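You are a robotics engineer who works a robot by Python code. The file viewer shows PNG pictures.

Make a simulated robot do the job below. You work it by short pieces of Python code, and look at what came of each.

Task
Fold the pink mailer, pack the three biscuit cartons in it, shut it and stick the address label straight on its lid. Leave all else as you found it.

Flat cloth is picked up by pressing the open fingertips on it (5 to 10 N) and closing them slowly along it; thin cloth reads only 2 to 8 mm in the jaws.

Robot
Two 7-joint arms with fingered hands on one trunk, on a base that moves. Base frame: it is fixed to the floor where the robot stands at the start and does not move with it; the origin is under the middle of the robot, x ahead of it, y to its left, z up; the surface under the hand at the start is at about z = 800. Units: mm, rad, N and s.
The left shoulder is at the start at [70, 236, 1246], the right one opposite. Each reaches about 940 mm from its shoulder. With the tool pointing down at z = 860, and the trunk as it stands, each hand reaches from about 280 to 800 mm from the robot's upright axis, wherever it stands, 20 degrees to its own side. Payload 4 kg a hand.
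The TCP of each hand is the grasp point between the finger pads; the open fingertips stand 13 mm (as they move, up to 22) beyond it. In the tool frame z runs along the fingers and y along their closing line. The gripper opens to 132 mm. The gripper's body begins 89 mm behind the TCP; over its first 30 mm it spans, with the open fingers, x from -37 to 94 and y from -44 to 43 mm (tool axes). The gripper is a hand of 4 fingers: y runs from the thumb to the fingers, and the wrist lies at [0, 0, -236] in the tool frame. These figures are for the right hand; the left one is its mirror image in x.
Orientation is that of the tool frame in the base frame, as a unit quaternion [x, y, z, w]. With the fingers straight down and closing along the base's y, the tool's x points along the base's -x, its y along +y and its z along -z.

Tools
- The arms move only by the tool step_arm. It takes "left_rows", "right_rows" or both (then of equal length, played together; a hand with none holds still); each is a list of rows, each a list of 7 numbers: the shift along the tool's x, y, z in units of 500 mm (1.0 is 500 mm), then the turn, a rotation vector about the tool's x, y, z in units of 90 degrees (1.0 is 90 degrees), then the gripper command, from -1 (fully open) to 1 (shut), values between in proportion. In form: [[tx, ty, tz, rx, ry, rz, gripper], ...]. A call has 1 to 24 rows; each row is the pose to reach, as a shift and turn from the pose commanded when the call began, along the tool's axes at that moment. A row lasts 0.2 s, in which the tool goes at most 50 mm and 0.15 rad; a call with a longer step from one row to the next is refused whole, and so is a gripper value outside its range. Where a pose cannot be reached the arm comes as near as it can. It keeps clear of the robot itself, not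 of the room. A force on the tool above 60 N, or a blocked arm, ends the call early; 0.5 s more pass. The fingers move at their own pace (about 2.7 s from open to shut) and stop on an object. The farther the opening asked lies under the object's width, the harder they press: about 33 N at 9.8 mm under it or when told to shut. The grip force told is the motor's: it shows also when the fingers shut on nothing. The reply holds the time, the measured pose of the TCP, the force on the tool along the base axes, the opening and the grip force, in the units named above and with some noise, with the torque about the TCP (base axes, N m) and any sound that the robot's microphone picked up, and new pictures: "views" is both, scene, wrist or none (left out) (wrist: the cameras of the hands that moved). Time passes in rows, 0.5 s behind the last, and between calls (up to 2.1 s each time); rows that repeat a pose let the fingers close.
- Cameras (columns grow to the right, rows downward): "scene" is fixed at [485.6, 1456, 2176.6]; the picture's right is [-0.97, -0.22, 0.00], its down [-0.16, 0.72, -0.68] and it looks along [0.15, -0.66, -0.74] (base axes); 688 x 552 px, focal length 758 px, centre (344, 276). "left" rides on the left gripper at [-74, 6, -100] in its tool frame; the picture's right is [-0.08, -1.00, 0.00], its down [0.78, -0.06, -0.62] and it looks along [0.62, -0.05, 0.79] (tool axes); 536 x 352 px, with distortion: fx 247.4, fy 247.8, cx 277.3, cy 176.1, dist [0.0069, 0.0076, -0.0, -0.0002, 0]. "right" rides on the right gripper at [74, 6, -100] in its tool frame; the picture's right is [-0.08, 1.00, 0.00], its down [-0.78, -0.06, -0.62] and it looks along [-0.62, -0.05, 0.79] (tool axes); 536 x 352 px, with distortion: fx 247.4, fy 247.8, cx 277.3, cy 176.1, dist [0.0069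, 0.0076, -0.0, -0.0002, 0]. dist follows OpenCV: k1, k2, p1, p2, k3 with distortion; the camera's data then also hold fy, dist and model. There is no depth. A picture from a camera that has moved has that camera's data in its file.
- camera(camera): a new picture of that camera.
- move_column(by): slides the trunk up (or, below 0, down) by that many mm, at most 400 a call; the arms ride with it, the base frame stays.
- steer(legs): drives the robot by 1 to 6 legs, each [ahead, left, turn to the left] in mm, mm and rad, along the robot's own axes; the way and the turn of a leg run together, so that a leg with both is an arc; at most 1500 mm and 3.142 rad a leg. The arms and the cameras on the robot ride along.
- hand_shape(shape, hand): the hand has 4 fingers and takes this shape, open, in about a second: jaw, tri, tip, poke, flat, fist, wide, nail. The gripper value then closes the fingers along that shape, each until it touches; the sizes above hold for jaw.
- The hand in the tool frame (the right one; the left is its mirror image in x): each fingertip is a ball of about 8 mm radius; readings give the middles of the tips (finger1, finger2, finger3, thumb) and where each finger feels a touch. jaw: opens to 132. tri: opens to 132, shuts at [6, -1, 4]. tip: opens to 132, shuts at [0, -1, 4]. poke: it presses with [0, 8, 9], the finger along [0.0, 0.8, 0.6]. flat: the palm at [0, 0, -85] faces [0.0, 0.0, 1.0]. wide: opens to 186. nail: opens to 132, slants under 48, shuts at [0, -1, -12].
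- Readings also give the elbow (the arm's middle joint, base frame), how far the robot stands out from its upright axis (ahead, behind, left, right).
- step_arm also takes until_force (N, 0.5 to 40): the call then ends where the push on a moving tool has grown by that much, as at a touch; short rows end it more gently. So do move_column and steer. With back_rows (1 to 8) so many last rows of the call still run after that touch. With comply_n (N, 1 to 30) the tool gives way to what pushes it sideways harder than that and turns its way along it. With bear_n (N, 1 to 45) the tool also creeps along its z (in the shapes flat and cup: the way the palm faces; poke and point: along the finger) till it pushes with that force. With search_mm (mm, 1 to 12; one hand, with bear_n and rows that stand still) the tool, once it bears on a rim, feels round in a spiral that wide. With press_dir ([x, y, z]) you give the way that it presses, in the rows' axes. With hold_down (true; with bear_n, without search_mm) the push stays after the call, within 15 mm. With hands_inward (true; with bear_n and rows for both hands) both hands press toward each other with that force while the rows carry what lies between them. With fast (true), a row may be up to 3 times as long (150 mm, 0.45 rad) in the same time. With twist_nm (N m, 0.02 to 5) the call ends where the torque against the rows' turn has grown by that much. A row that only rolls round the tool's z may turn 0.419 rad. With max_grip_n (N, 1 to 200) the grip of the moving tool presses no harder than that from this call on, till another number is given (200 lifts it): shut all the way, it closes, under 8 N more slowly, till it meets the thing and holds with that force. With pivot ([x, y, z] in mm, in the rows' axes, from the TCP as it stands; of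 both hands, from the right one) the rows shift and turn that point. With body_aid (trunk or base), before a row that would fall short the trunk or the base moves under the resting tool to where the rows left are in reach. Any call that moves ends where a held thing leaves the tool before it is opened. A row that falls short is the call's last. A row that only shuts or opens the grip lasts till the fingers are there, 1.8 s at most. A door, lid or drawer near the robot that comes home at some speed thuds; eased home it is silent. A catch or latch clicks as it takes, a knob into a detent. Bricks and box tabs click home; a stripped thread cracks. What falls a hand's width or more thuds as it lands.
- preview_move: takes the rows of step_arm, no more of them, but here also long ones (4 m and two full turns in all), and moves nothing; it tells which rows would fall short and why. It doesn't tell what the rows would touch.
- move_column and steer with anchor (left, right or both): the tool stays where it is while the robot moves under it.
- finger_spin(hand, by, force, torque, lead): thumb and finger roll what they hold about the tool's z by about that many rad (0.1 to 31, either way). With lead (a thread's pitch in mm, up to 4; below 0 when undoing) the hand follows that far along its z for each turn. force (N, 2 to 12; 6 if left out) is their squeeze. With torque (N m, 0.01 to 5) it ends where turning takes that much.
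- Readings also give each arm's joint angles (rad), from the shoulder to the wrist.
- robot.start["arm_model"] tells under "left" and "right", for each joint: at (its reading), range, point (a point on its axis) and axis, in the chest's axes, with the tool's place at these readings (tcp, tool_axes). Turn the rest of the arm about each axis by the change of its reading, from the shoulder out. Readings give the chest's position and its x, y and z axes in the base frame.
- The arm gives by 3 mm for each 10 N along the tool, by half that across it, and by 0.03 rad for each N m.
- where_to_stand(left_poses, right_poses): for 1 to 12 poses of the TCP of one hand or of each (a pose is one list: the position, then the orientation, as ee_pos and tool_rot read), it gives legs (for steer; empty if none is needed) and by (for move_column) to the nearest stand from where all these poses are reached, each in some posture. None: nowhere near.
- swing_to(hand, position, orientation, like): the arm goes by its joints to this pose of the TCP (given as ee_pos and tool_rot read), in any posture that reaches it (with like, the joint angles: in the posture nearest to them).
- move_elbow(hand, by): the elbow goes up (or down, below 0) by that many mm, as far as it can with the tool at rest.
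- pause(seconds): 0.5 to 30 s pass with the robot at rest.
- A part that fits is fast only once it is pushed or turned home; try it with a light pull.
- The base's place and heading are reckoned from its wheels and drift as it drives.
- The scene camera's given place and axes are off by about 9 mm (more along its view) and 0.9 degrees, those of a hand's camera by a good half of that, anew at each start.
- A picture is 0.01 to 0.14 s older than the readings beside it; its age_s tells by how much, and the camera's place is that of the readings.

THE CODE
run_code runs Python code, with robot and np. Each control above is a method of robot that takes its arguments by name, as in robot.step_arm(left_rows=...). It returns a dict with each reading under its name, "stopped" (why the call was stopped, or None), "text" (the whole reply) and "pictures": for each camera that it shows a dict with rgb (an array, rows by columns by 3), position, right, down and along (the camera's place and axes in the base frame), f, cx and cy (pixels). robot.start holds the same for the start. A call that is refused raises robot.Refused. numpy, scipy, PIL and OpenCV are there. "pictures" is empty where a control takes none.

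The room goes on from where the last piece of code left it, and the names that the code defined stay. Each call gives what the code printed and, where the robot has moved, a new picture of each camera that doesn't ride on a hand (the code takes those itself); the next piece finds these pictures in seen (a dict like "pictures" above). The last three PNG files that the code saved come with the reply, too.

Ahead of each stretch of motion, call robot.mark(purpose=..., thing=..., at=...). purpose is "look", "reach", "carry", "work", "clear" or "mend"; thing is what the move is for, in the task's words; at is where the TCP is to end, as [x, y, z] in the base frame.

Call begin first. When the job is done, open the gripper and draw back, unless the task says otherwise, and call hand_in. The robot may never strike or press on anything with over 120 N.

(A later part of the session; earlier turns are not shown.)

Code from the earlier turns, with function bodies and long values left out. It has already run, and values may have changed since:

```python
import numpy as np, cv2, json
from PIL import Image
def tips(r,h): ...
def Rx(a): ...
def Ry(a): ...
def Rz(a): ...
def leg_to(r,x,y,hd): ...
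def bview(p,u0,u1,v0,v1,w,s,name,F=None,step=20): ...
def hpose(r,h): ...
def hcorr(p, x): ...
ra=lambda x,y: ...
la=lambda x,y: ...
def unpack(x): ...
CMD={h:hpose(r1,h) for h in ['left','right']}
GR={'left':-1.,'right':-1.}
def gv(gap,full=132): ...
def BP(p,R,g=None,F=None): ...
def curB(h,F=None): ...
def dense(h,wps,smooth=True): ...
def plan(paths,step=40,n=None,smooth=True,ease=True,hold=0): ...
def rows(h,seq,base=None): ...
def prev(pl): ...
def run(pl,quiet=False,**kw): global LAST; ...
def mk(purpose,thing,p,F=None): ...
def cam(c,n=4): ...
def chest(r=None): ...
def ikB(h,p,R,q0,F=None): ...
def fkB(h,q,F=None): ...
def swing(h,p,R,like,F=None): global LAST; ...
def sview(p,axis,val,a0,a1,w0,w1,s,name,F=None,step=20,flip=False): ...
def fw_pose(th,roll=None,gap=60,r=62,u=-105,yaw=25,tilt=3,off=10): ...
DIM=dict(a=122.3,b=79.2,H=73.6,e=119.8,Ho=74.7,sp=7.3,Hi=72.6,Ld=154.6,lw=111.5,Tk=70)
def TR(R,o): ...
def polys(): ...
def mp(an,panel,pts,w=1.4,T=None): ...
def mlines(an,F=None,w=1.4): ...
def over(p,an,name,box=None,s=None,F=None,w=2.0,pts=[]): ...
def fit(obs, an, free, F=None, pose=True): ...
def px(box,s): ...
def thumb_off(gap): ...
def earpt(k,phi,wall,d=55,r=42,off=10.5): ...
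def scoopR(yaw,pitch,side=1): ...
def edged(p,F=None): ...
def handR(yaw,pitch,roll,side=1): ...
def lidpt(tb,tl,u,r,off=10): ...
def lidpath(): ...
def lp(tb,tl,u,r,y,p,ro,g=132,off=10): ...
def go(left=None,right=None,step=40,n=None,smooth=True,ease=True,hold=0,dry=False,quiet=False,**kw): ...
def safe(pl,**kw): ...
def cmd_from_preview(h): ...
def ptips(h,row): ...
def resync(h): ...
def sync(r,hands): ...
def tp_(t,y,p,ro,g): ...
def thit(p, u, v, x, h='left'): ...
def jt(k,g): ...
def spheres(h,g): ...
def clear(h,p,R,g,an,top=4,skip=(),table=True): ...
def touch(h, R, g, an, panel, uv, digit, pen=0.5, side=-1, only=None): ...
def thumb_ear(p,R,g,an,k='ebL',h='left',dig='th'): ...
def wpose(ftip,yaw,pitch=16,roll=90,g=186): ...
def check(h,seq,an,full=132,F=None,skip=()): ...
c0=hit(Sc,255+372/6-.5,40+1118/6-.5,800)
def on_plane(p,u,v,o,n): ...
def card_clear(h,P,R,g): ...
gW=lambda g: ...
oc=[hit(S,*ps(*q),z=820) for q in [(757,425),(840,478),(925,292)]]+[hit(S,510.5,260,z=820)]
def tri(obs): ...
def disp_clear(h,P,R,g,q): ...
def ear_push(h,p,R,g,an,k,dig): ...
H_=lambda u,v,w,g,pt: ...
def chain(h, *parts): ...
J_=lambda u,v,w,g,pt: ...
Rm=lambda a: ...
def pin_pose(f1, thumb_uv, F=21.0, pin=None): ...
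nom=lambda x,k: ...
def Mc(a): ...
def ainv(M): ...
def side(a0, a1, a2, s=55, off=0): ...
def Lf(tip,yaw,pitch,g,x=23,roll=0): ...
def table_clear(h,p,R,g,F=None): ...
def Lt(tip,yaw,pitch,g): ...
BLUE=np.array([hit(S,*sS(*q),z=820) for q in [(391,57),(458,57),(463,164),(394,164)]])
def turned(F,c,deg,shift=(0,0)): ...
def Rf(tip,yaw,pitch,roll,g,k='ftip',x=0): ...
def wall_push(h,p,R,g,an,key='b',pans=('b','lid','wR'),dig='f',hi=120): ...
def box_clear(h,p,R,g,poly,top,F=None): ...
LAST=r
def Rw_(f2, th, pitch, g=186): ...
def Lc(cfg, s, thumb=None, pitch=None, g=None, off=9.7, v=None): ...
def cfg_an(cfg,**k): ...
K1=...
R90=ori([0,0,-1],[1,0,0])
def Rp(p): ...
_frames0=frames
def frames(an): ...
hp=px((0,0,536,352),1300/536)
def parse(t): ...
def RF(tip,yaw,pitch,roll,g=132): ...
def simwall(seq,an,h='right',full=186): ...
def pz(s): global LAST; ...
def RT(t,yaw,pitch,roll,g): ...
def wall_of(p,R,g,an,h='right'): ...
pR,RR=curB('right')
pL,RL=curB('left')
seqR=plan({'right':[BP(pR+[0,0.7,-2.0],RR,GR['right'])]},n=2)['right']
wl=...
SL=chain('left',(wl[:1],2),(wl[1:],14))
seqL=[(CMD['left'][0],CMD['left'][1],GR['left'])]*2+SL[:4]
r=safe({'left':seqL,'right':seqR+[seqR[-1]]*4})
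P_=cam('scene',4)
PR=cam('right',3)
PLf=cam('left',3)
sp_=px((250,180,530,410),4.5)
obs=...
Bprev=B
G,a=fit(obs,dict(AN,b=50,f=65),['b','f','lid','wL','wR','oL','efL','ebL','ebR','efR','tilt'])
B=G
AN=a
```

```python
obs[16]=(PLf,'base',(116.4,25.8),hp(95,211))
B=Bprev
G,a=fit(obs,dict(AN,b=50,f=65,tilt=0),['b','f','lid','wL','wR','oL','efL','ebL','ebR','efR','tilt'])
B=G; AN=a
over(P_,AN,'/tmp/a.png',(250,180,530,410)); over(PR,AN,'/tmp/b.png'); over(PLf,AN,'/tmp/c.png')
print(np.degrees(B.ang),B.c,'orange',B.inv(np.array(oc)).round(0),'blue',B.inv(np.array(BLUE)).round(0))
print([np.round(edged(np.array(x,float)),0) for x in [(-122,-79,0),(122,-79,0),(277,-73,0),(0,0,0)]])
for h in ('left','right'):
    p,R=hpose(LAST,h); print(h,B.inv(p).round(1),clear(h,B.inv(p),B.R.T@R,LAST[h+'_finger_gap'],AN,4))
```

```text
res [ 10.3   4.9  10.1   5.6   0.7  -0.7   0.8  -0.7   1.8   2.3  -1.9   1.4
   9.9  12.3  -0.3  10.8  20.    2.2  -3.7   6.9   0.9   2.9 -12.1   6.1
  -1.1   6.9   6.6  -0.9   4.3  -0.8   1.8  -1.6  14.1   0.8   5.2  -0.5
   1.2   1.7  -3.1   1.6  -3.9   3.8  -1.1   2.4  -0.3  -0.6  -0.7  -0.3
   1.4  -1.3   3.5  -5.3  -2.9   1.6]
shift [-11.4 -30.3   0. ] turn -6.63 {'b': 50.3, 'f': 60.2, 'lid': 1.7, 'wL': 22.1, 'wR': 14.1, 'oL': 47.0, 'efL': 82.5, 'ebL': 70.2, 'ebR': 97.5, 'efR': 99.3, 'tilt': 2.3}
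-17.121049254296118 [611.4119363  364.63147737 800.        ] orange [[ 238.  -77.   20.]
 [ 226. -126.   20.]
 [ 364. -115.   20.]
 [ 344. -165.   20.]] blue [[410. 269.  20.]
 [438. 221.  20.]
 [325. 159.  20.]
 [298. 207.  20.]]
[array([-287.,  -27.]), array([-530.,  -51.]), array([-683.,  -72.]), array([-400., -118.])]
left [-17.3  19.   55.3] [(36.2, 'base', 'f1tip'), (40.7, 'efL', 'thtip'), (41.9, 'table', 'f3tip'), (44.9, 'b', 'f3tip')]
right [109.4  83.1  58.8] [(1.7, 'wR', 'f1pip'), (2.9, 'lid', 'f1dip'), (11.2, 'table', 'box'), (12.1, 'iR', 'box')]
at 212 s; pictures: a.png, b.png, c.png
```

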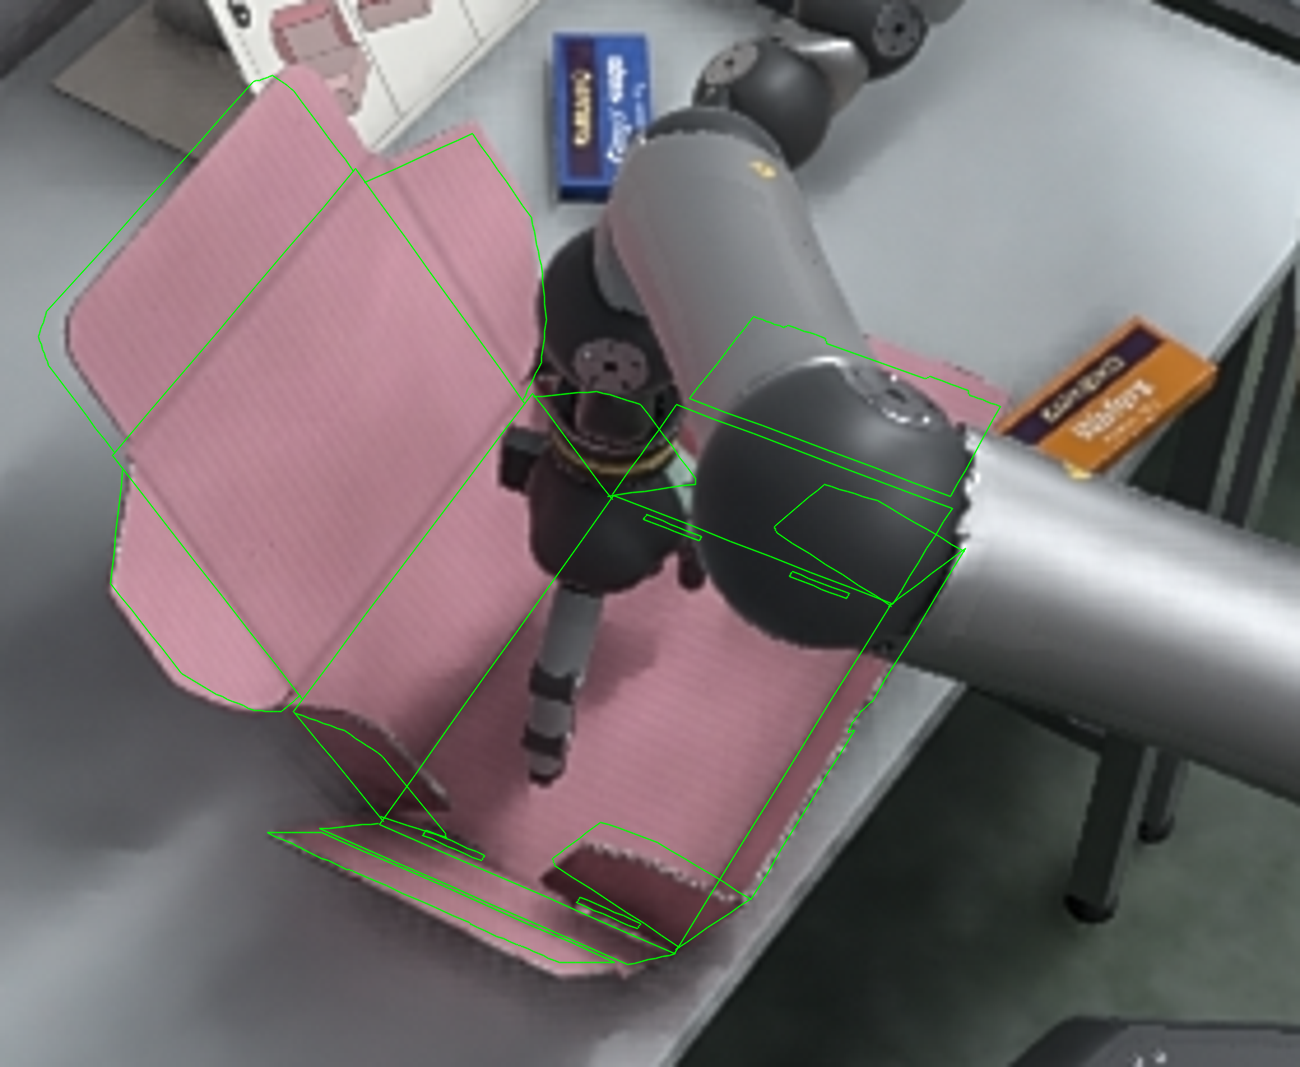

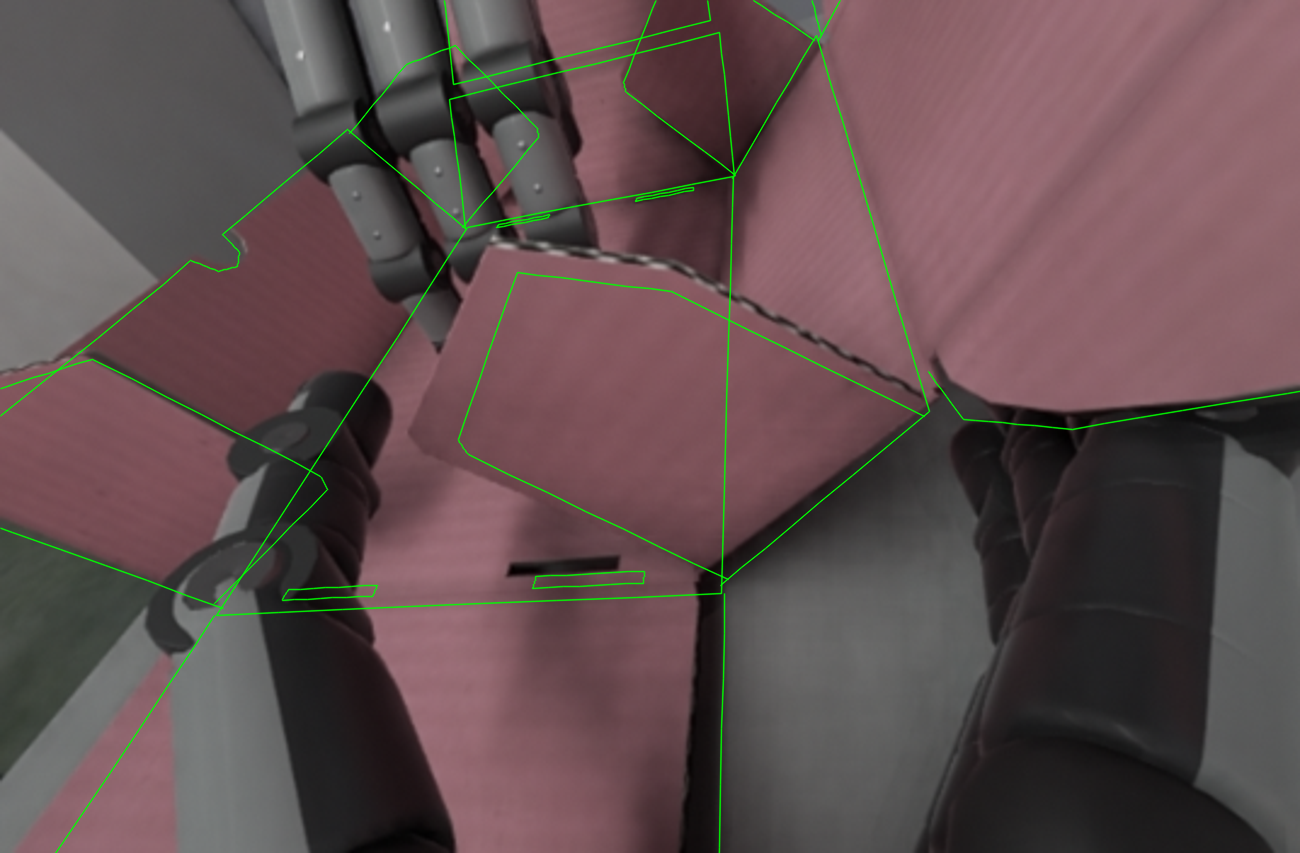

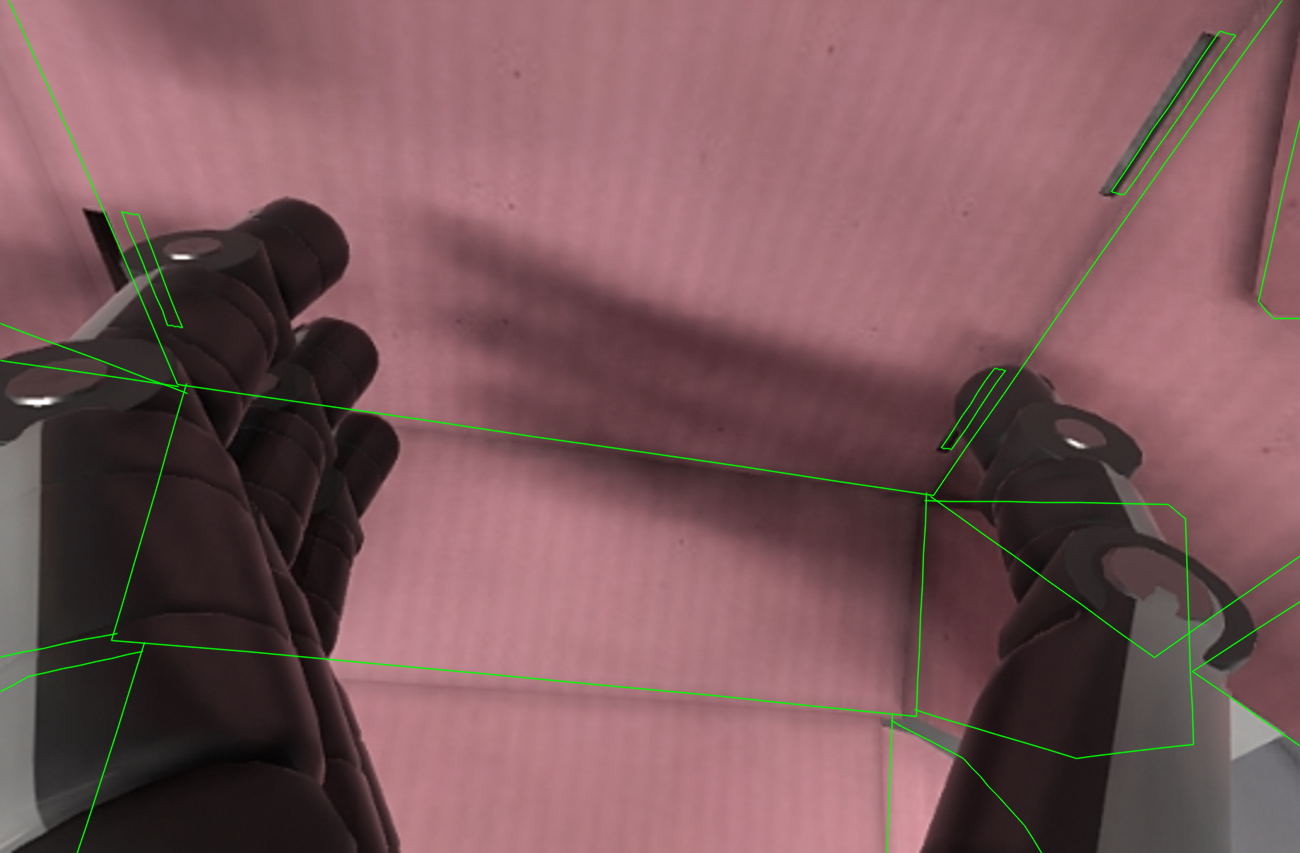

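```python
def frames(an):
    T=_frames0(an); t=an.get('tilt',0.); q=an.get('roll',0.); z=an.get('lift',0.)
    if t or q or z:
        M=TR(Ry(-q),[-DIM['a'],0,0])@TR(Rx(-t),[0,DIM['b'],0]); M[2,3]+=z; T={k:M@v for k,v in T.items()}
    return T
B=Bprev
G,a=fit(obs,dict(AN,tilt=0,roll=0,lift=0,oR=0),['b','f','lid','wL','wR','oL','efL','ebL','ebR','efR','tilt','roll','lift','oR'])
B=G; AN=a
over(P_,AN,'/tmp/a.png',(250,180,530,410)); over(PR,AN,'/tmp/b.png'); over(PLf,AN,'/tmp/c.png')
print(np.degrees(B.ang),B.c,'orange',B.inv(np.array(oc)).round(0),'blue',B.inv(np.array(BLUE)).round(0))
print([np.round(edged(np.array(x,float)),0) for x in [(-122,-79,0),(122,-79,0),(277,-73,0),(0,0,0)]])
print(mp(AN,'base',[(-122,-79),(122,-79),(122,79),(-122,79)],0).round(1),mp(AN,'iR',[(277,-73),(277,73)],0).round(1))
for h in ('left','right'):
    p,R=hpose(LAST,h); print(h,B.inv(p).round(1),clear(h,B.inv(p),B.R.T@R,LAST[h+'_finger_gap'],AN,4))
```

```text
res [ 0.9  1.5  0.8  1.7  1.2 -0.4  1.1 -1.1 -0.1 -0.2  0.6 -0.8 -0.6 -0.2
  1.6  1.  -0.1 -0.7  1.   1.  -0.8 -0.9 -7.1  0.3  4.1 -2.   0.4  0.6
  0.5 -0.6 -0.3 -0.1  0.6 -1.5 -0.8 -0.3  0.2 -0.5  0.4  0.6  1.1  1.
  2.7  0.1  0.3  0.9  0.1  0.  -0.7  0.2  0.3 -0.8 -0.2 -0. ]
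shift [-10.7 -31.5   0. ] turn -7.67 {'b': 42.9, 'f': 64.3, 'lid': 13.9, 'wL': 17.1, 'wR': 10.2, 'oL': 47.7, 'efL': 77.2, 'ebL': 84.3, 'ebR': 88.7, 'efR': 97.9, 'tilt': -0.1, 'roll': 1.7, 'lift': 2.0, 'oR': 0.9}
-18.160286490107147 [610.12189019 364.11589338 800.        ] orange [[ 238.  -72.   20.]
 [ 227. -121.   20.]
 [ 365. -107.   20.]
 [ 346. -158.   20.]] blue [[405. 278.  20.]
 [433. 230.  20.]
 [322. 166.  20.]
 [293. 213.  20.]]
[array([-286.,  -28.]), array([-529.,  -48.]), array([-683.,  -66.]), array([-401., -117.])]
[[-122.   -79.     1.8]
 [ 121.9  -79.     9.1]
 [ 121.9   79.     9.4]
 [-122.    79.     2. ]] [[276.8 -73.   16.3]
 [276.7  73.   16.5]]
left [-18.6  19.8  55.3] [(32.1, 'base', 'f3tip'), (36.9, 'ebL', 'thtip'), (39.6, 'b', 'f3tip'), (41.9, 'table', 'f3tip')]
right [107.   86.1  58.8] [(4.2, 'wR', 'f1prox'), (6.7, 'ebR', 'thdist'), (6.7, 'iR', 'box'), (7.1, 'lid', 'f1dip')]
at 212 s; pictures: a.png, b.png, c.png
```

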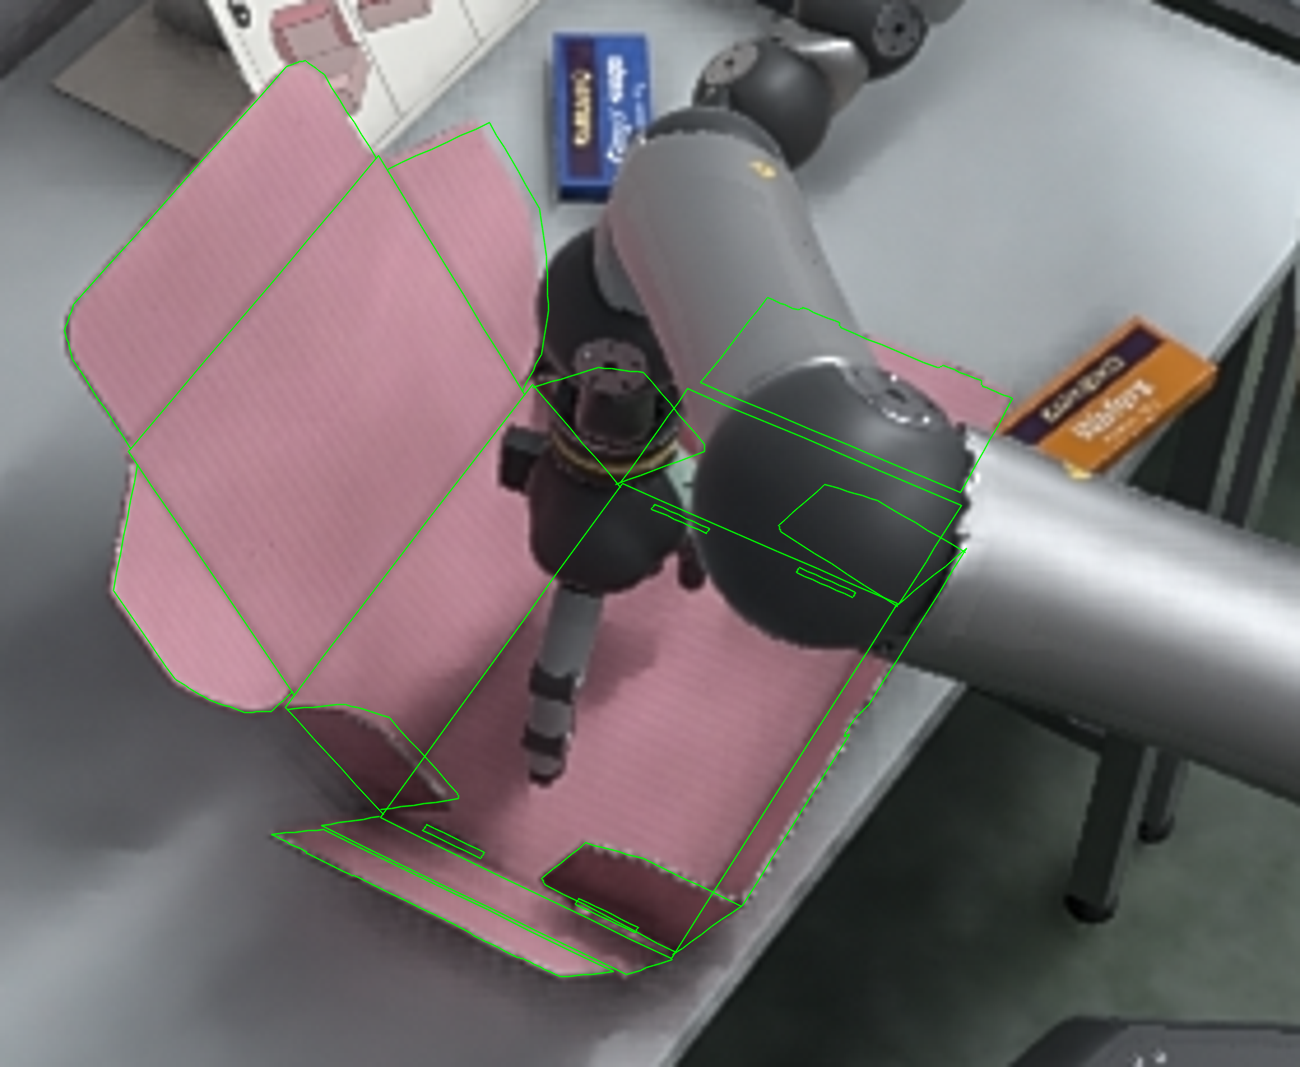

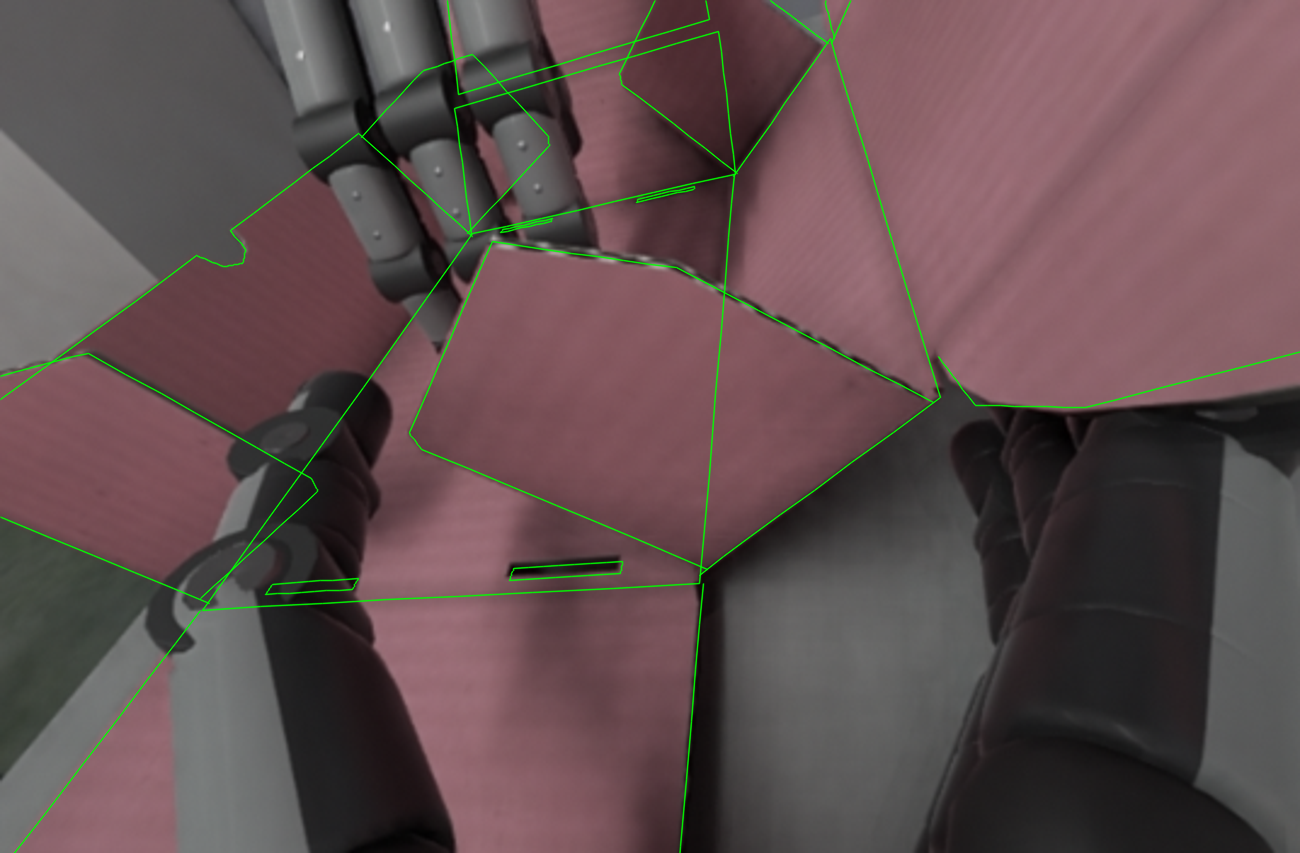

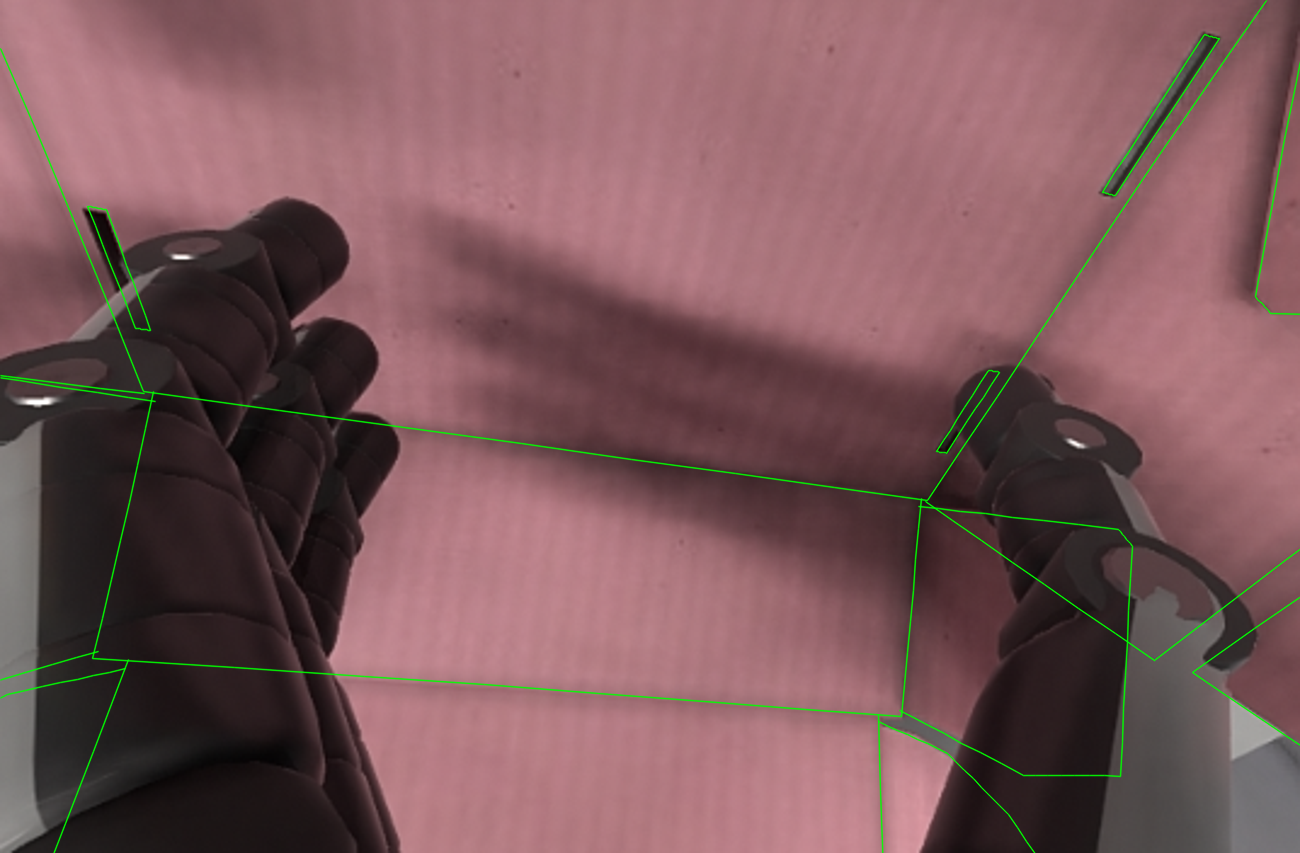

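```python
A0=dict(AN,tilt=0,roll=0,lift=0,oR=0)
def link(h,k,g,z):
    P=np.array([jt(k+'tip',g),jt(k+'dip',g),jt(k+'pip',g)]); return float(np.interp(-z,-P[:,1],P[:,0]))
def Lp(th,f3,u=116,pitch=3,zc=-14,g=None,yaw=0):
    # right hand: thumb link over (v,w)=th and finger 3's link over (v,w)=f3, where they cross the plane u
    d=np.array(f3,float)-th; L=np.linalg.norm(d)
    if g is None:
        gs=np.arange(10,186,1.); sp=[np.hypot(link('right','f',x,zc)-link('right','t',x,zc),23) for x in gs]; g=float(np.interp(L,sp,gs))
    s=link('right','f',g,zc)-link('right','t',g,zc)
    roll=90-np.degrees(np.arctan2(23,s))-np.degrees(np.arctan2(d[1],d[0]))
    R=handR(yaw,pitch,roll,-1)
    return np.array([u,th[0],th[1]])-R@np.array([0,link('right','t',g,zc),zc]),R,g,roll
def ears_of(p,R,g,an,b0=30,f0=60):
    b=b0
    while b<100:
        c=[x for x in clear('right',p,R,g,dict(an,b=b),20) if x[1]=='ebR']
        if c[0][0]>=0: break
        b+=1
    f=f0
    while f<100:
        c=[x for x in clear('right',p,R,g,dict(an,b=b,f=f),20) if x[1]=='efR']
        if c[0][0]>=0: break
        f+=1
    return b,f,clear('right',p,R,g,dict(an,b=b,f=f),4)
Bn=turned(B,(-19,-12),9,(0,50))
print('new frame',np.degrees(Bn.ang),Bn.c,'orange',Bn.inv(np.array(oc)).round(0)[:,:2].tolist(),'blue',Bn.inv(np.array(BLUE)).round(0)[:,:2].tolist(),'card',Bn.inv(c0).round(0))
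test=[]
for th,f3 in [((-8,98),(124,77)),((-51,102),(79,88)),((-88,99),(42,80)),((-88,86),(42,80)),((-70,84.5),(60,87)),((-54,78),(76,96)),((-54,78),(42,79))]:
    p,R,g,ro=Lp(th,f3); print(p.round(0),round(g),round(ro),ears_of(p,R,g,A0))
    q,e,er,pts=ikB('right',p,R,LAST['right_joint angles'],Bn); print('     q',q.round(2),round(e,1))
    test.append(BP(p,R,gW(g),Bn))
prev({'right':test});
print([j['range'] for j in robot.start['arm_model']['right']['joints']] if 'joints' in robot.start['arm_model']['right'] else robot.start['arm_model']['right'].keys())
```

```text
new frame -9.160286490107149 [660.97311784 349.65771528 800.        ] orange [[218.0, -161.0], [199.0, -207.0], [338.0, -215.0], [311.0, -262.0]] blue [[437.0, 159.0], [458.0, 107.0], [338.0, 61.0], [317.0, 112.0]] card [262. 239.   0.]
[102.  57.  98.] 111 89 (33, 60, [(0.4, 'ebR', 'f3dip'), (23.9, 'wR', 'f3mid'), (26.5, 'lid', 'f3dip'), (26.6, 'efR', 'thdist')])
     q [ 0.89  1.39 -1.42  2.04  0.12  0.6   2.68] 0.0
[102.  12. 106.] 106 86 (66, 60, [(0.4, 'ebR', 'f3dip'), (5.5, 'efR', 'thdist'), (20.1, 'wR', 'f3mid'), (22.8, 'lid', 'f3dip')])
     q [ 0.89  1.46 -1.49  2.18  0.15  0.54  2.58] 0.0
[102. -24. 100.] 107 88 (30, 60, [(3.0, 'ebR', 'f3dip'), (10.6, 'efR', 'thdist'), (33.0, 'f', 'thtip'), (40.1, 'iR', 'box')])
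     q [ 0.85  1.5  -1.52  2.27  0.18  0.49  2.55] 0.0
[102. -26.  94.] 105 82 (30, 62, [(0.1, 'efR', 'thdip'), (3.1, 'ebR', 'f3dip'), (21.7, 'f', 'thdip'), (33.8, 'iR', 'box')])
     q [ 0.84  1.49 -1.53  2.27  0.19  0.5   2.44] 0.0
[101.  -8.  96.] 105 79 (30, 78, [(0.1, 'efR', 'thdip'), (0.4, 'ebR', 'f3dip'), (16.2, 'f', 'thdip'), (36.8, 'iR', 'box')])
     q [ 0.86  1.48 -1.52  2.22  0.18  0.51  2.41] 0.0
[101.   7.  97.] 107 72 (30, 100, [(-0.5, 'efR', 'thdip'), (0.5, 'ebR', 'f3dip'), (2.5, 'f', 'thdip'), (39.1, 'iR', 'box')])
     q [ 0.89  1.46 -1.51  2.18  0.16  0.53  2.32] 0.0
[101. -13.  88.] 58 76 (30, 100, [(-0.7, 'efR', 'thdip'), (1.5, 'f', 'thmid'), (2.3, 'ebR', 'f3mid'), (29.3, 'iR', 'box')])
     q [ 0.85  1.47 -1.53  2.22  0.19  0.51  2.33] 0.0
PREVIEW every row is in reach
right fingertips at the last pose, as now bent (base frame): [[698.0, 248.0, 928.0], [701.0, 246.0, 905.0], [707.0, 244.0, 883.0], [563.0, 265.0, 870.0]]
dict_keys(['at', 'range', 'point', 'axis', 'slides', 'tcp', 'tool_axes'])
at 212 s; pictures: scene
```

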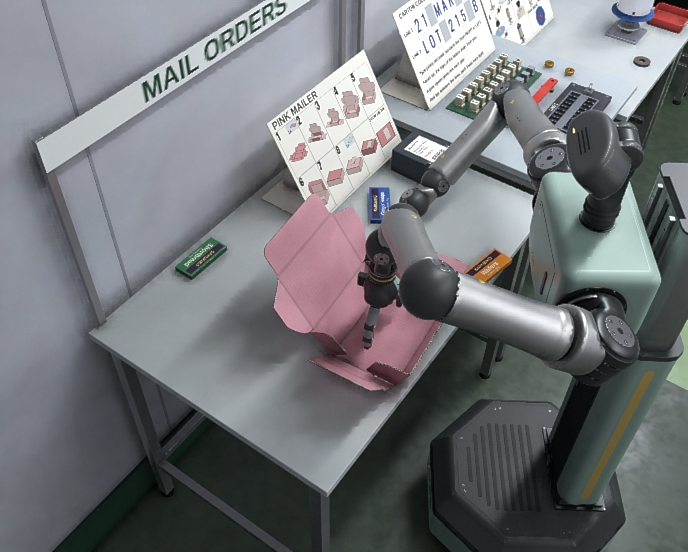

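```python
pL,RL=curB('left'); pR,RR=curB('right'); print(pL,pR,RR.round(2))
GR['right']=gW(124)
Bn=turned(B,(-19,-12),9,(0,48))
SL=chain('left',([BP([-19,-8,32],R90,gW(122)),BP([-19,-12,8.5],R90,gW(122))],4))
SL=SL+[SL[-1]]*3
c_,g_=CMD['left'],GR['left']; CMD['left']=SL[-1][:2]; GR['left']=SL[-1][2]
SL+=plan({'left':[BP([-19,36,8.5],Rz(11)@R90,gW(122))]},n=7)['left']; CMD['left'],GR['left']=c_,g_
pS,RS,gS,_=Lp((-2,100),(130,82),u=165)
SR=[(CMD['right'][0],CMD['right'][1],GR['right'])]*3+chain('right',([BP(pR+[40,-3,0],RR,gW(124)),BP(pR+[72,-12,3],RR,gW(122))],4),([BP(pR+[80,-8,25],RR,gW(116)),BP(pS,RS,gW(gS),Bn)],7))
for i,((p,R,g),(pl_,Rl,gl)) in enumerate(zip(SR,SL)):
    fr=np.clip((B.inv(pl_)[1]+12)/48,0,1); F=turned(B,(-19,-12),9*fr,(0,48*fr)); gp=(1-g)/2*186
    print(i,F.inv(p).round(0),round(gp),[clear('right',F.inv(p),F.R.T@R,gp,dict(A0,b=b),2) for b in (35,44)],'blue',box_clear('right',F.inv(p),F.R.T@R,gp,BLUE,21,F),'card',card_clear('right',p,R,gp))
prev({'left':SL,'right':SR});
```

```text
[-17.28092726  17.34123043  57.00033165] [107.87999703  84.92138701  58.79294264] [[-0.14 -0.11 -0.98]
 [ 0.17  0.98 -0.13]
 [ 0.97 -0.19 -0.12]]
0 [112.  61.  59.] 124 [[(-6.8, 'ebR', 'f2dip'), (-3.1, 'b', 'f2tip')], [(-6.4, 'b', 'f2dist'), (-5.6, 'wR', 'f1dip')]] blue 31 card 170
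1 [110.  75.  59.] 124 [[(-8.3, 'lid', 'f2dist'), (-8.2, 'wR', 'f2dip')], [(-8.9, 'wR', 'f1pip'), (-5.3, 'lid', 'f1tip')]] blue 31 card 170
2 [109.  82.  59.] 124 [[(-6.2, 'wR', 'f1dip'), (-5.0, 'lid', 'f1dip')], [(-2.7, 'wR', 'f1pip'), (0.4, 'lid', 'f1dip')]] blue 31 card 170
3 [126.  85.  59.] 124 [[(-9.5, 'wR', 'f1mid'), (-6.7, 'lid', 'f1tip')], [(2.8, 'lid', 'f1tip'), (2.9, 'wR', 'f1tip')]] blue 35 card 169
4 [145.  82.  59.] 124 [[(-8.5, 'wR', 'f1dip'), (7.6, 'b', 'f2tip')], [(4.0, 'wR', 'f1tip'), (11.3, 'table', 'box')]] blue 43 card 170
5 [163.  79.  60.] 123 [[(-7.8, 'wR', 'f1tip'), (12.1, 'table', 'box')], [(3.2, 'wR', 'f1tip'), (12.1, 'table', 'box')]] blue 48 card 171
6 [180.  73.  62.] 122 [[(6.0, 'wR', 'f1tip'), (14.3, 'table', 'box')], [(6.8, 'wR', 'f1tip'), (14.3, 'table', 'box')]] blue 47 card 174
7 [188.  69.  78.] 118 [[(16.3, 'wR', 'f1tip'), (30.0, 'table', 'box')], [(7.3, 'wR', 'f1tip'), (30.0, 'table', 'box')]] blue 52 card 179
8 [190.  59.  88.] 115 [[(31.5, 'wR', 'f2tip'), (38.9, 'table', 'box')], [(16.3, 'wR', 'f1tip'), (38.9, 'table', 'box')]] blue 55 card 182
9 [187.  54.  94.] 114 [[(35.9, 'wR', 'f2tip'), (42.3, 'table', 'box')], [(22.9, 'wR', 'f1tip'), (42.3, 'table', 'box')]] blue 55 card 176
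10 [180.  54.  98.] 113 [[(33.1, 'wR', 'f3tip'), (43.6, 'ebR', 'f3tip')], [(21.4, 'wR', 'f2tip'), (44.0, 'ebR', 'f3tip')]] blue 53 card 165
11 [171.  55. 100.] 112 [[(28.1, 'wR', 'f3tip'), (35.8, 'ebR', 'f3tip')], [(17.9, 'wR', 'f3tip'), (36.7, 'ebR', 'f3tip')]] blue 48 card 153
12 [161.  56. 101.] 111 [[(24.6, 'wR', 'f3tip'), (27.8, 'ebR', 'f3tip')], [(12.0, 'wR', 'f3tip'), (29.3, 'ebR', 'f3tip')]] blue 47 card 142
13 [151.  63. 102.] 110 [[(17.6, 'wR', 'f3dist'), (20.9, 'ebR', 'f3tip')], [(3.4, 'wR', 'f3tip'), (23.5, 'ebR', 'f3tip')]] blue 42 card 131
PREVIEW every row is in reach
left fingertips at the last pose, as now bent (base frame): [[619.0, 306.0, 803.0], [642.0, 303.0, 802.0], [665.0, 301.0, 803.0], [659.0, 439.0, 805.0]]
right fingertips at the last pose, as now bent (base frame): [[769.0, 186.0, 927.0], [768.0, 185.0, 904.0], [769.0, 184.0, 881.0], [626.0, 206.0, 899.0]]
at 212 s; pictures: scene
```

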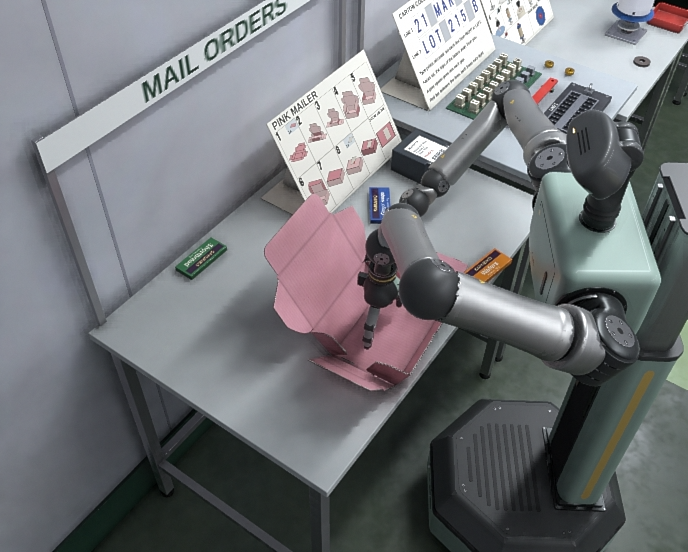

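```python
pS,RS,gS,_=Lp((-14,102),(116,86),u=165)
SR=[(CMD['right'][0],CMD['right'][1],GR['right'])]*3+chain('right',([BP(pR+[40,-3,0],RR,gW(124)),BP(pR+[74,-12,2],RR,gW(122))],4),([BP(pR+[82,-12,24],RR,gW(116)),BP(pS,RS,gW(gS),Bn)],7))
mk('mend','pink mailer',[-19,36,8.5])
r=safe({'left':SL,'right':SR})
P_=cam('scene',4); PR=cam('right',3); PLf=cam('left',3)
A1=dict(A0,b=38)
over(P_,A1,'/tmp/a.png',(220,170,500,400),F=Bn); over(PR,A1,'/tmp/b.png',F=Bn); over(PLf,A1,'/tmp/c.png',F=Bn)
```

```text
t 215.3 stopped: None
  left B [-18.7  36.2  14.9] F [-0.6 -3.8 15.9] gap 122.0 gf 0.1 q [ 1.98  0.09 -2.01  1.77 -1.09  0.33  1.36]
  right B [139.8 123.3 106.1] F [ 0.5 -0.2 -0.1] gap 106.2 gf 0.0 q [ 1.04  1.52 -1.62  2.05  0.18  0.72  2.66]
   left_touch: [[-21.9, 73.9, 11.9], [0.4, 75.4, 12.1], [24.0, 74.0, 12.0], [1.4, -78.2, 11.1]] | left joints allow a turn about the tool's z of: [4.712, -1.745] | right joints allow a turn about the tool's z of: [0.349, -5.585] | stops so far: 1, the hardest at 64 N
   err left [0.3 0.2 6.4] [-0.2 -0.4 -0.3]
   err right [0.7 0.1 1.4] [0.  0.2 0.3]
at 215 s; pictures: scene, a.png, b.png, c.png
```

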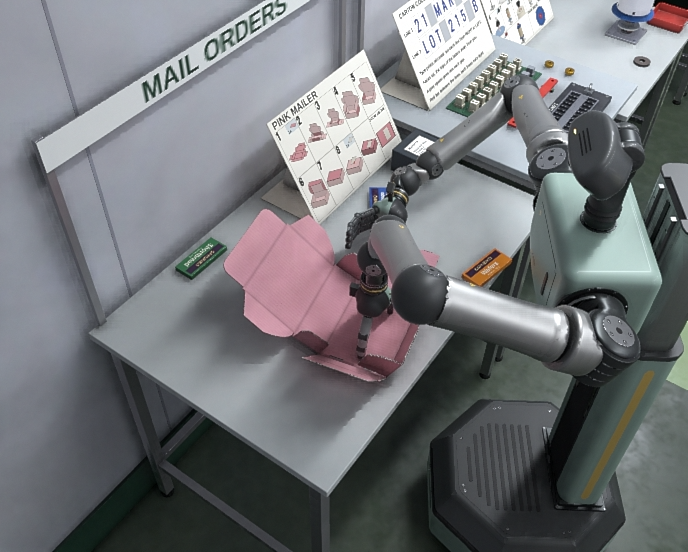

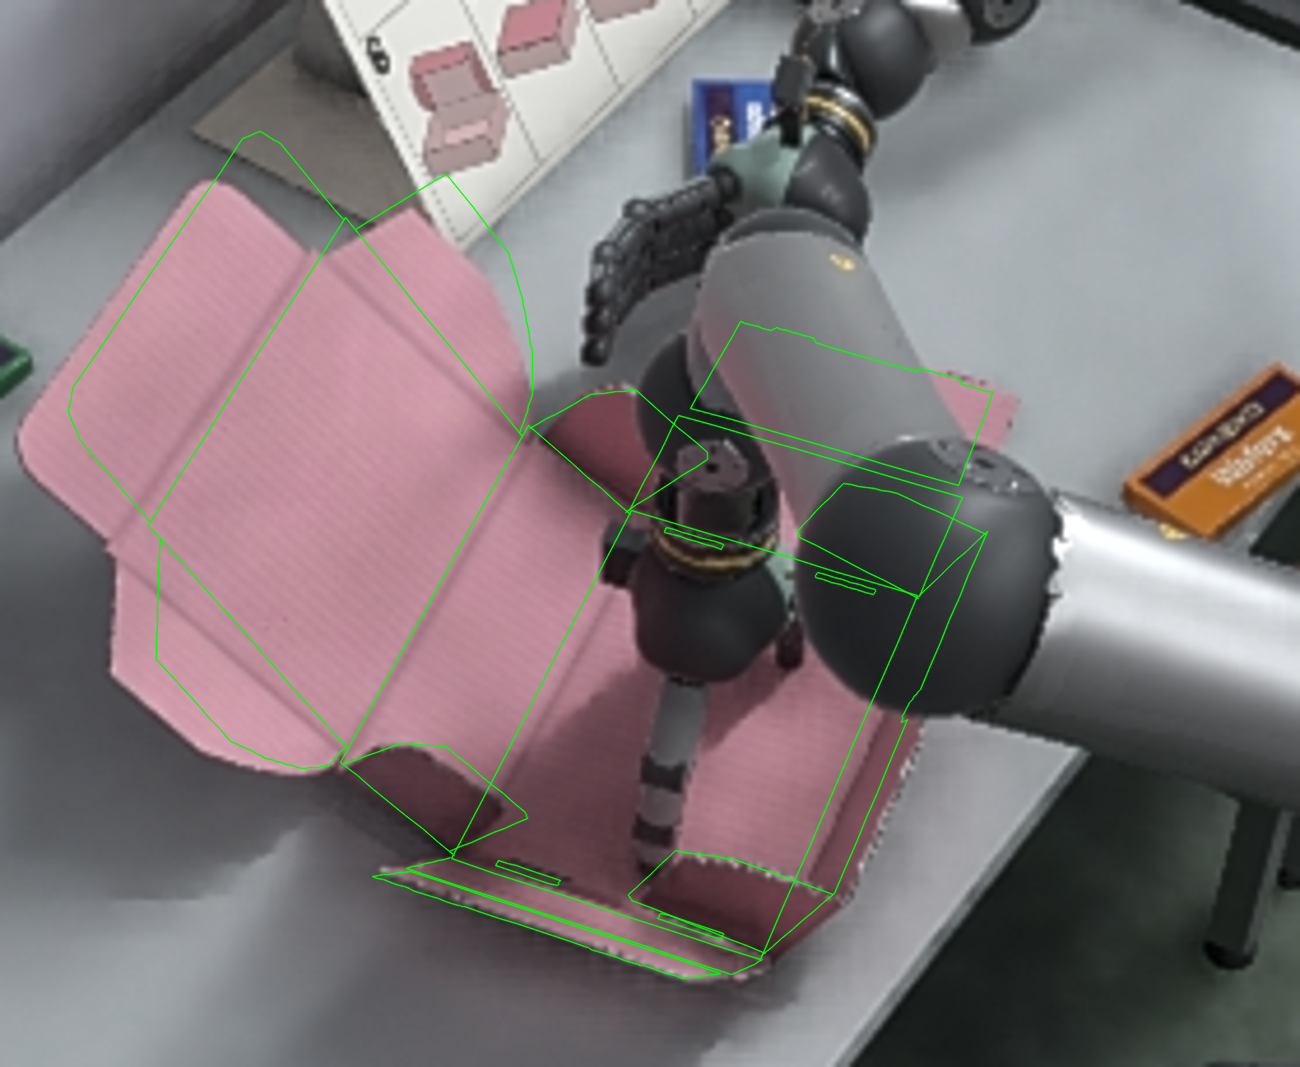

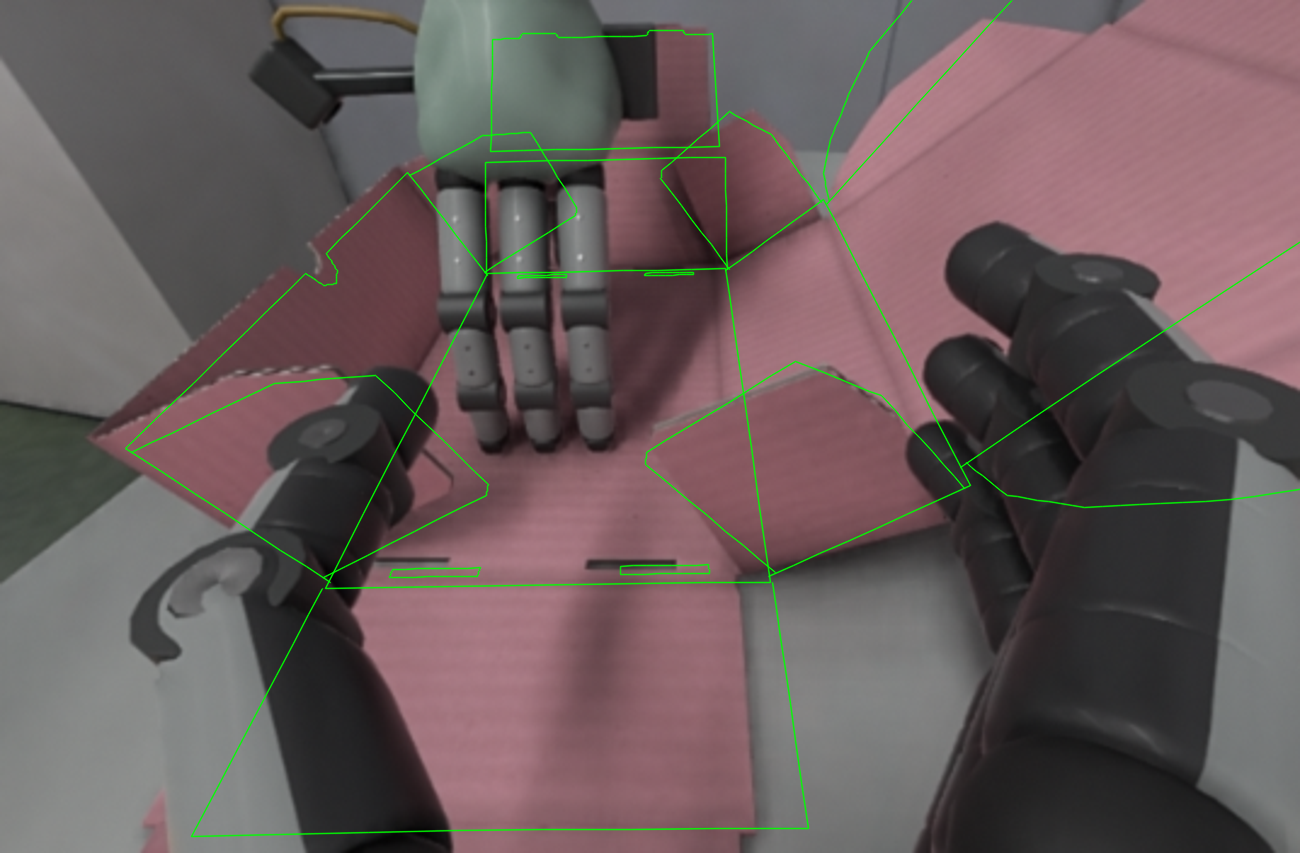

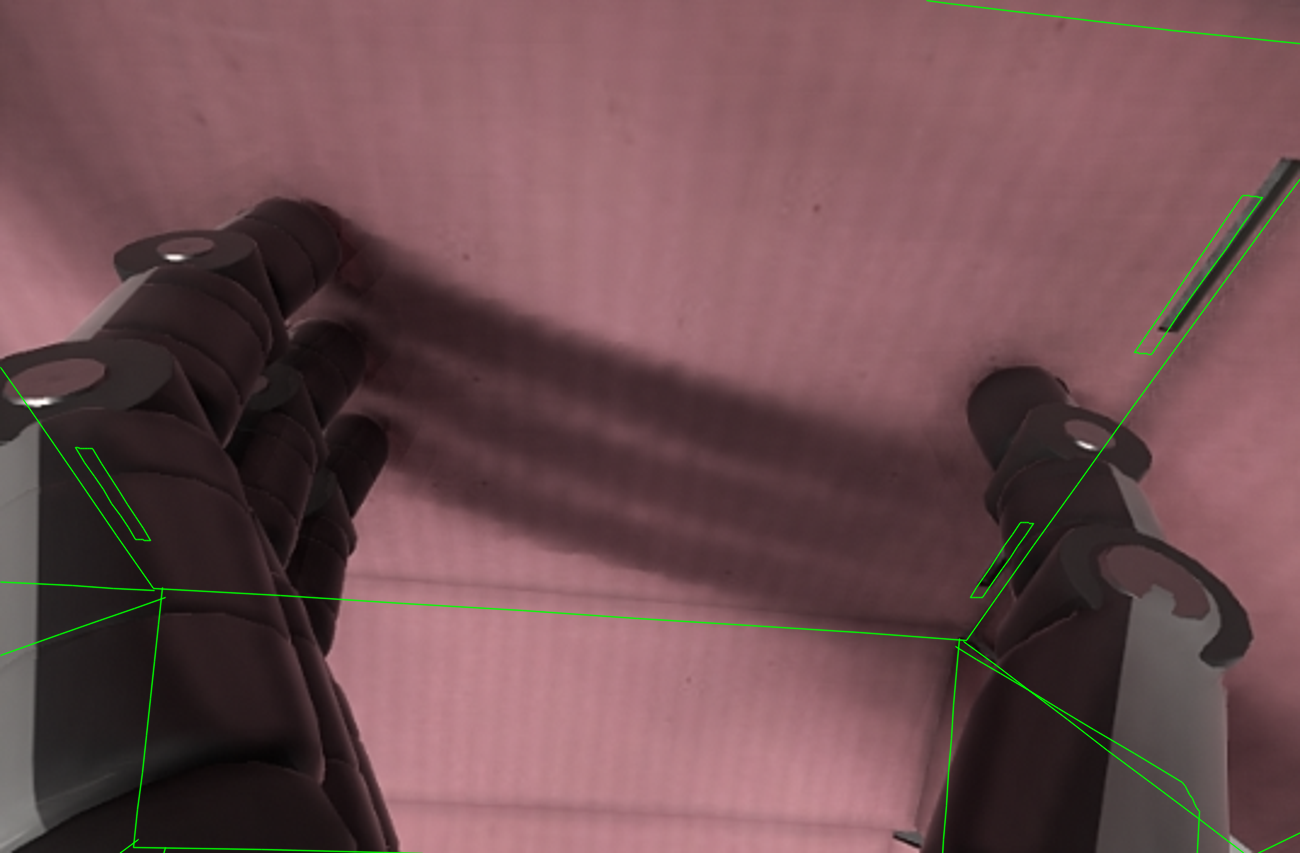

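```python
B=Bn
sp_=px((220,170,500,400),1300/280)
obs=[(PR,'base',(116.4,25.8),hp(587,564)),(PR,'base',(116.4,57.8),hp(676,564)),(PR,'base',(116.4,-25.8),hp(449,560)),
(PR,'efR',(194.3,-136),hp(330,370)),(PR,'f',(119.8,-152.8),hp(90,438)),(PR,'efR',(194.3,-86),hp(453,482)),(PR,'f',(10,-152.8),hp(283,267)),
(PR,'ebR',(194.3,136),hp(832,369)),(PR,'ebR',(194.3,86),hp(655,430)),(PR,'ebL',(-194.3,86),hp(682,148)),(PR,'ebL',(-194.3,136),hp(750,112)),(PR,'wL',(-177.3,277.7),hp(985,20)),(PR,'iL',(-276.9,72.8),hp(708,28)),
(PLf,'base',(-116.4,-57.8),hp(1291,158)),(PLf,'base',(-116.4,-25.8),hp(1169,331)),(PLf,'b',(-119.8,152.8),hp(917,833)),
(P_,'lid',(-111.5,307.4),sp_(106,546)),(P_,'lid',(111.5,307.4),sp_(316,250)),(P_,'wR',(177.3,277.7),sp_(410,207)),(P_,'wL',(-177.3,277.7),sp_(110,668)),
(P_,'iL',(-276.9,72.8),sp_(378,873)),(P_,'f',(-119.8,-152.8),sp_(846,900)),(P_,'efL',(-194.3,-136),sp_(680,853)),(P_,'iR',(276.9,-72.8),sp_(1022,402))]
G,a=fit(obs,dict(A0,b=24),['b','f','lid','wL','wR','oL','efL','ebL','ebR','efR'])
B=G; AN=a
over(P_,AN,'/tmp/a.png',(220,170,500,400)); over(PR,AN,'/tmp/b.png')
for h in ('left','right'):
    p,R=hpose(LAST,h); print(h,B.inv(p).round(1),clear(h,B.inv(p),B.R.T@R,LAST[h+'_finger_gap'],AN,4))
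print(np.degrees(B.ang),B.c)
```

```text
res [ 0.7  1.5  0.2  1.8 -0.2  2.7  0.2  0.3  1.2  0.7 -0.8 -0.4  1.8  1.1
 -1.8 -0.3 -0.1  0.8 -1.1  2.2  2.1  0.6 -1.4  0.1 -0.1  0.9  1.2  2.3
  0.3 -0.3 -0.  -2.4  0.3  1.7 -0.6  0.7  0.4  0.6  0.6  1.7  0.6 -0.6
 -0.3  1.3  1.6  0.4 -0.9  0.5]
shift [-1.7 -8.6  0. ] turn -1.46 {'b': 25.6, 'f': 63.2, 'lid': 13.5, 'wL': 17.9, 'wR': 2.4, 'oL': 49.0, 'efL': 78.6, 'ebL': 70.7, 'ebR': 88.7, 'efR': 96.6}
left [-16.9  -3.7  14.9] [(-1.6, 'base', 'thtip'), (1.2, 'table', 'thtip'), (25.4, 'oL', 'thtip'), (38.8, 'efL', 'thdip')]
right [151.7  61.8 106.1] [(17.4, 'ebR', 'f3tip'), (42.1, 'wR', 'f3dip'), (45.6, 'iR', 'box'), (46.4, 'efR', 'thtip')]
-10.616539838163746 [650.8663264  353.29605069 800.        ]
at 215 s; pictures: a.png, b.png
```

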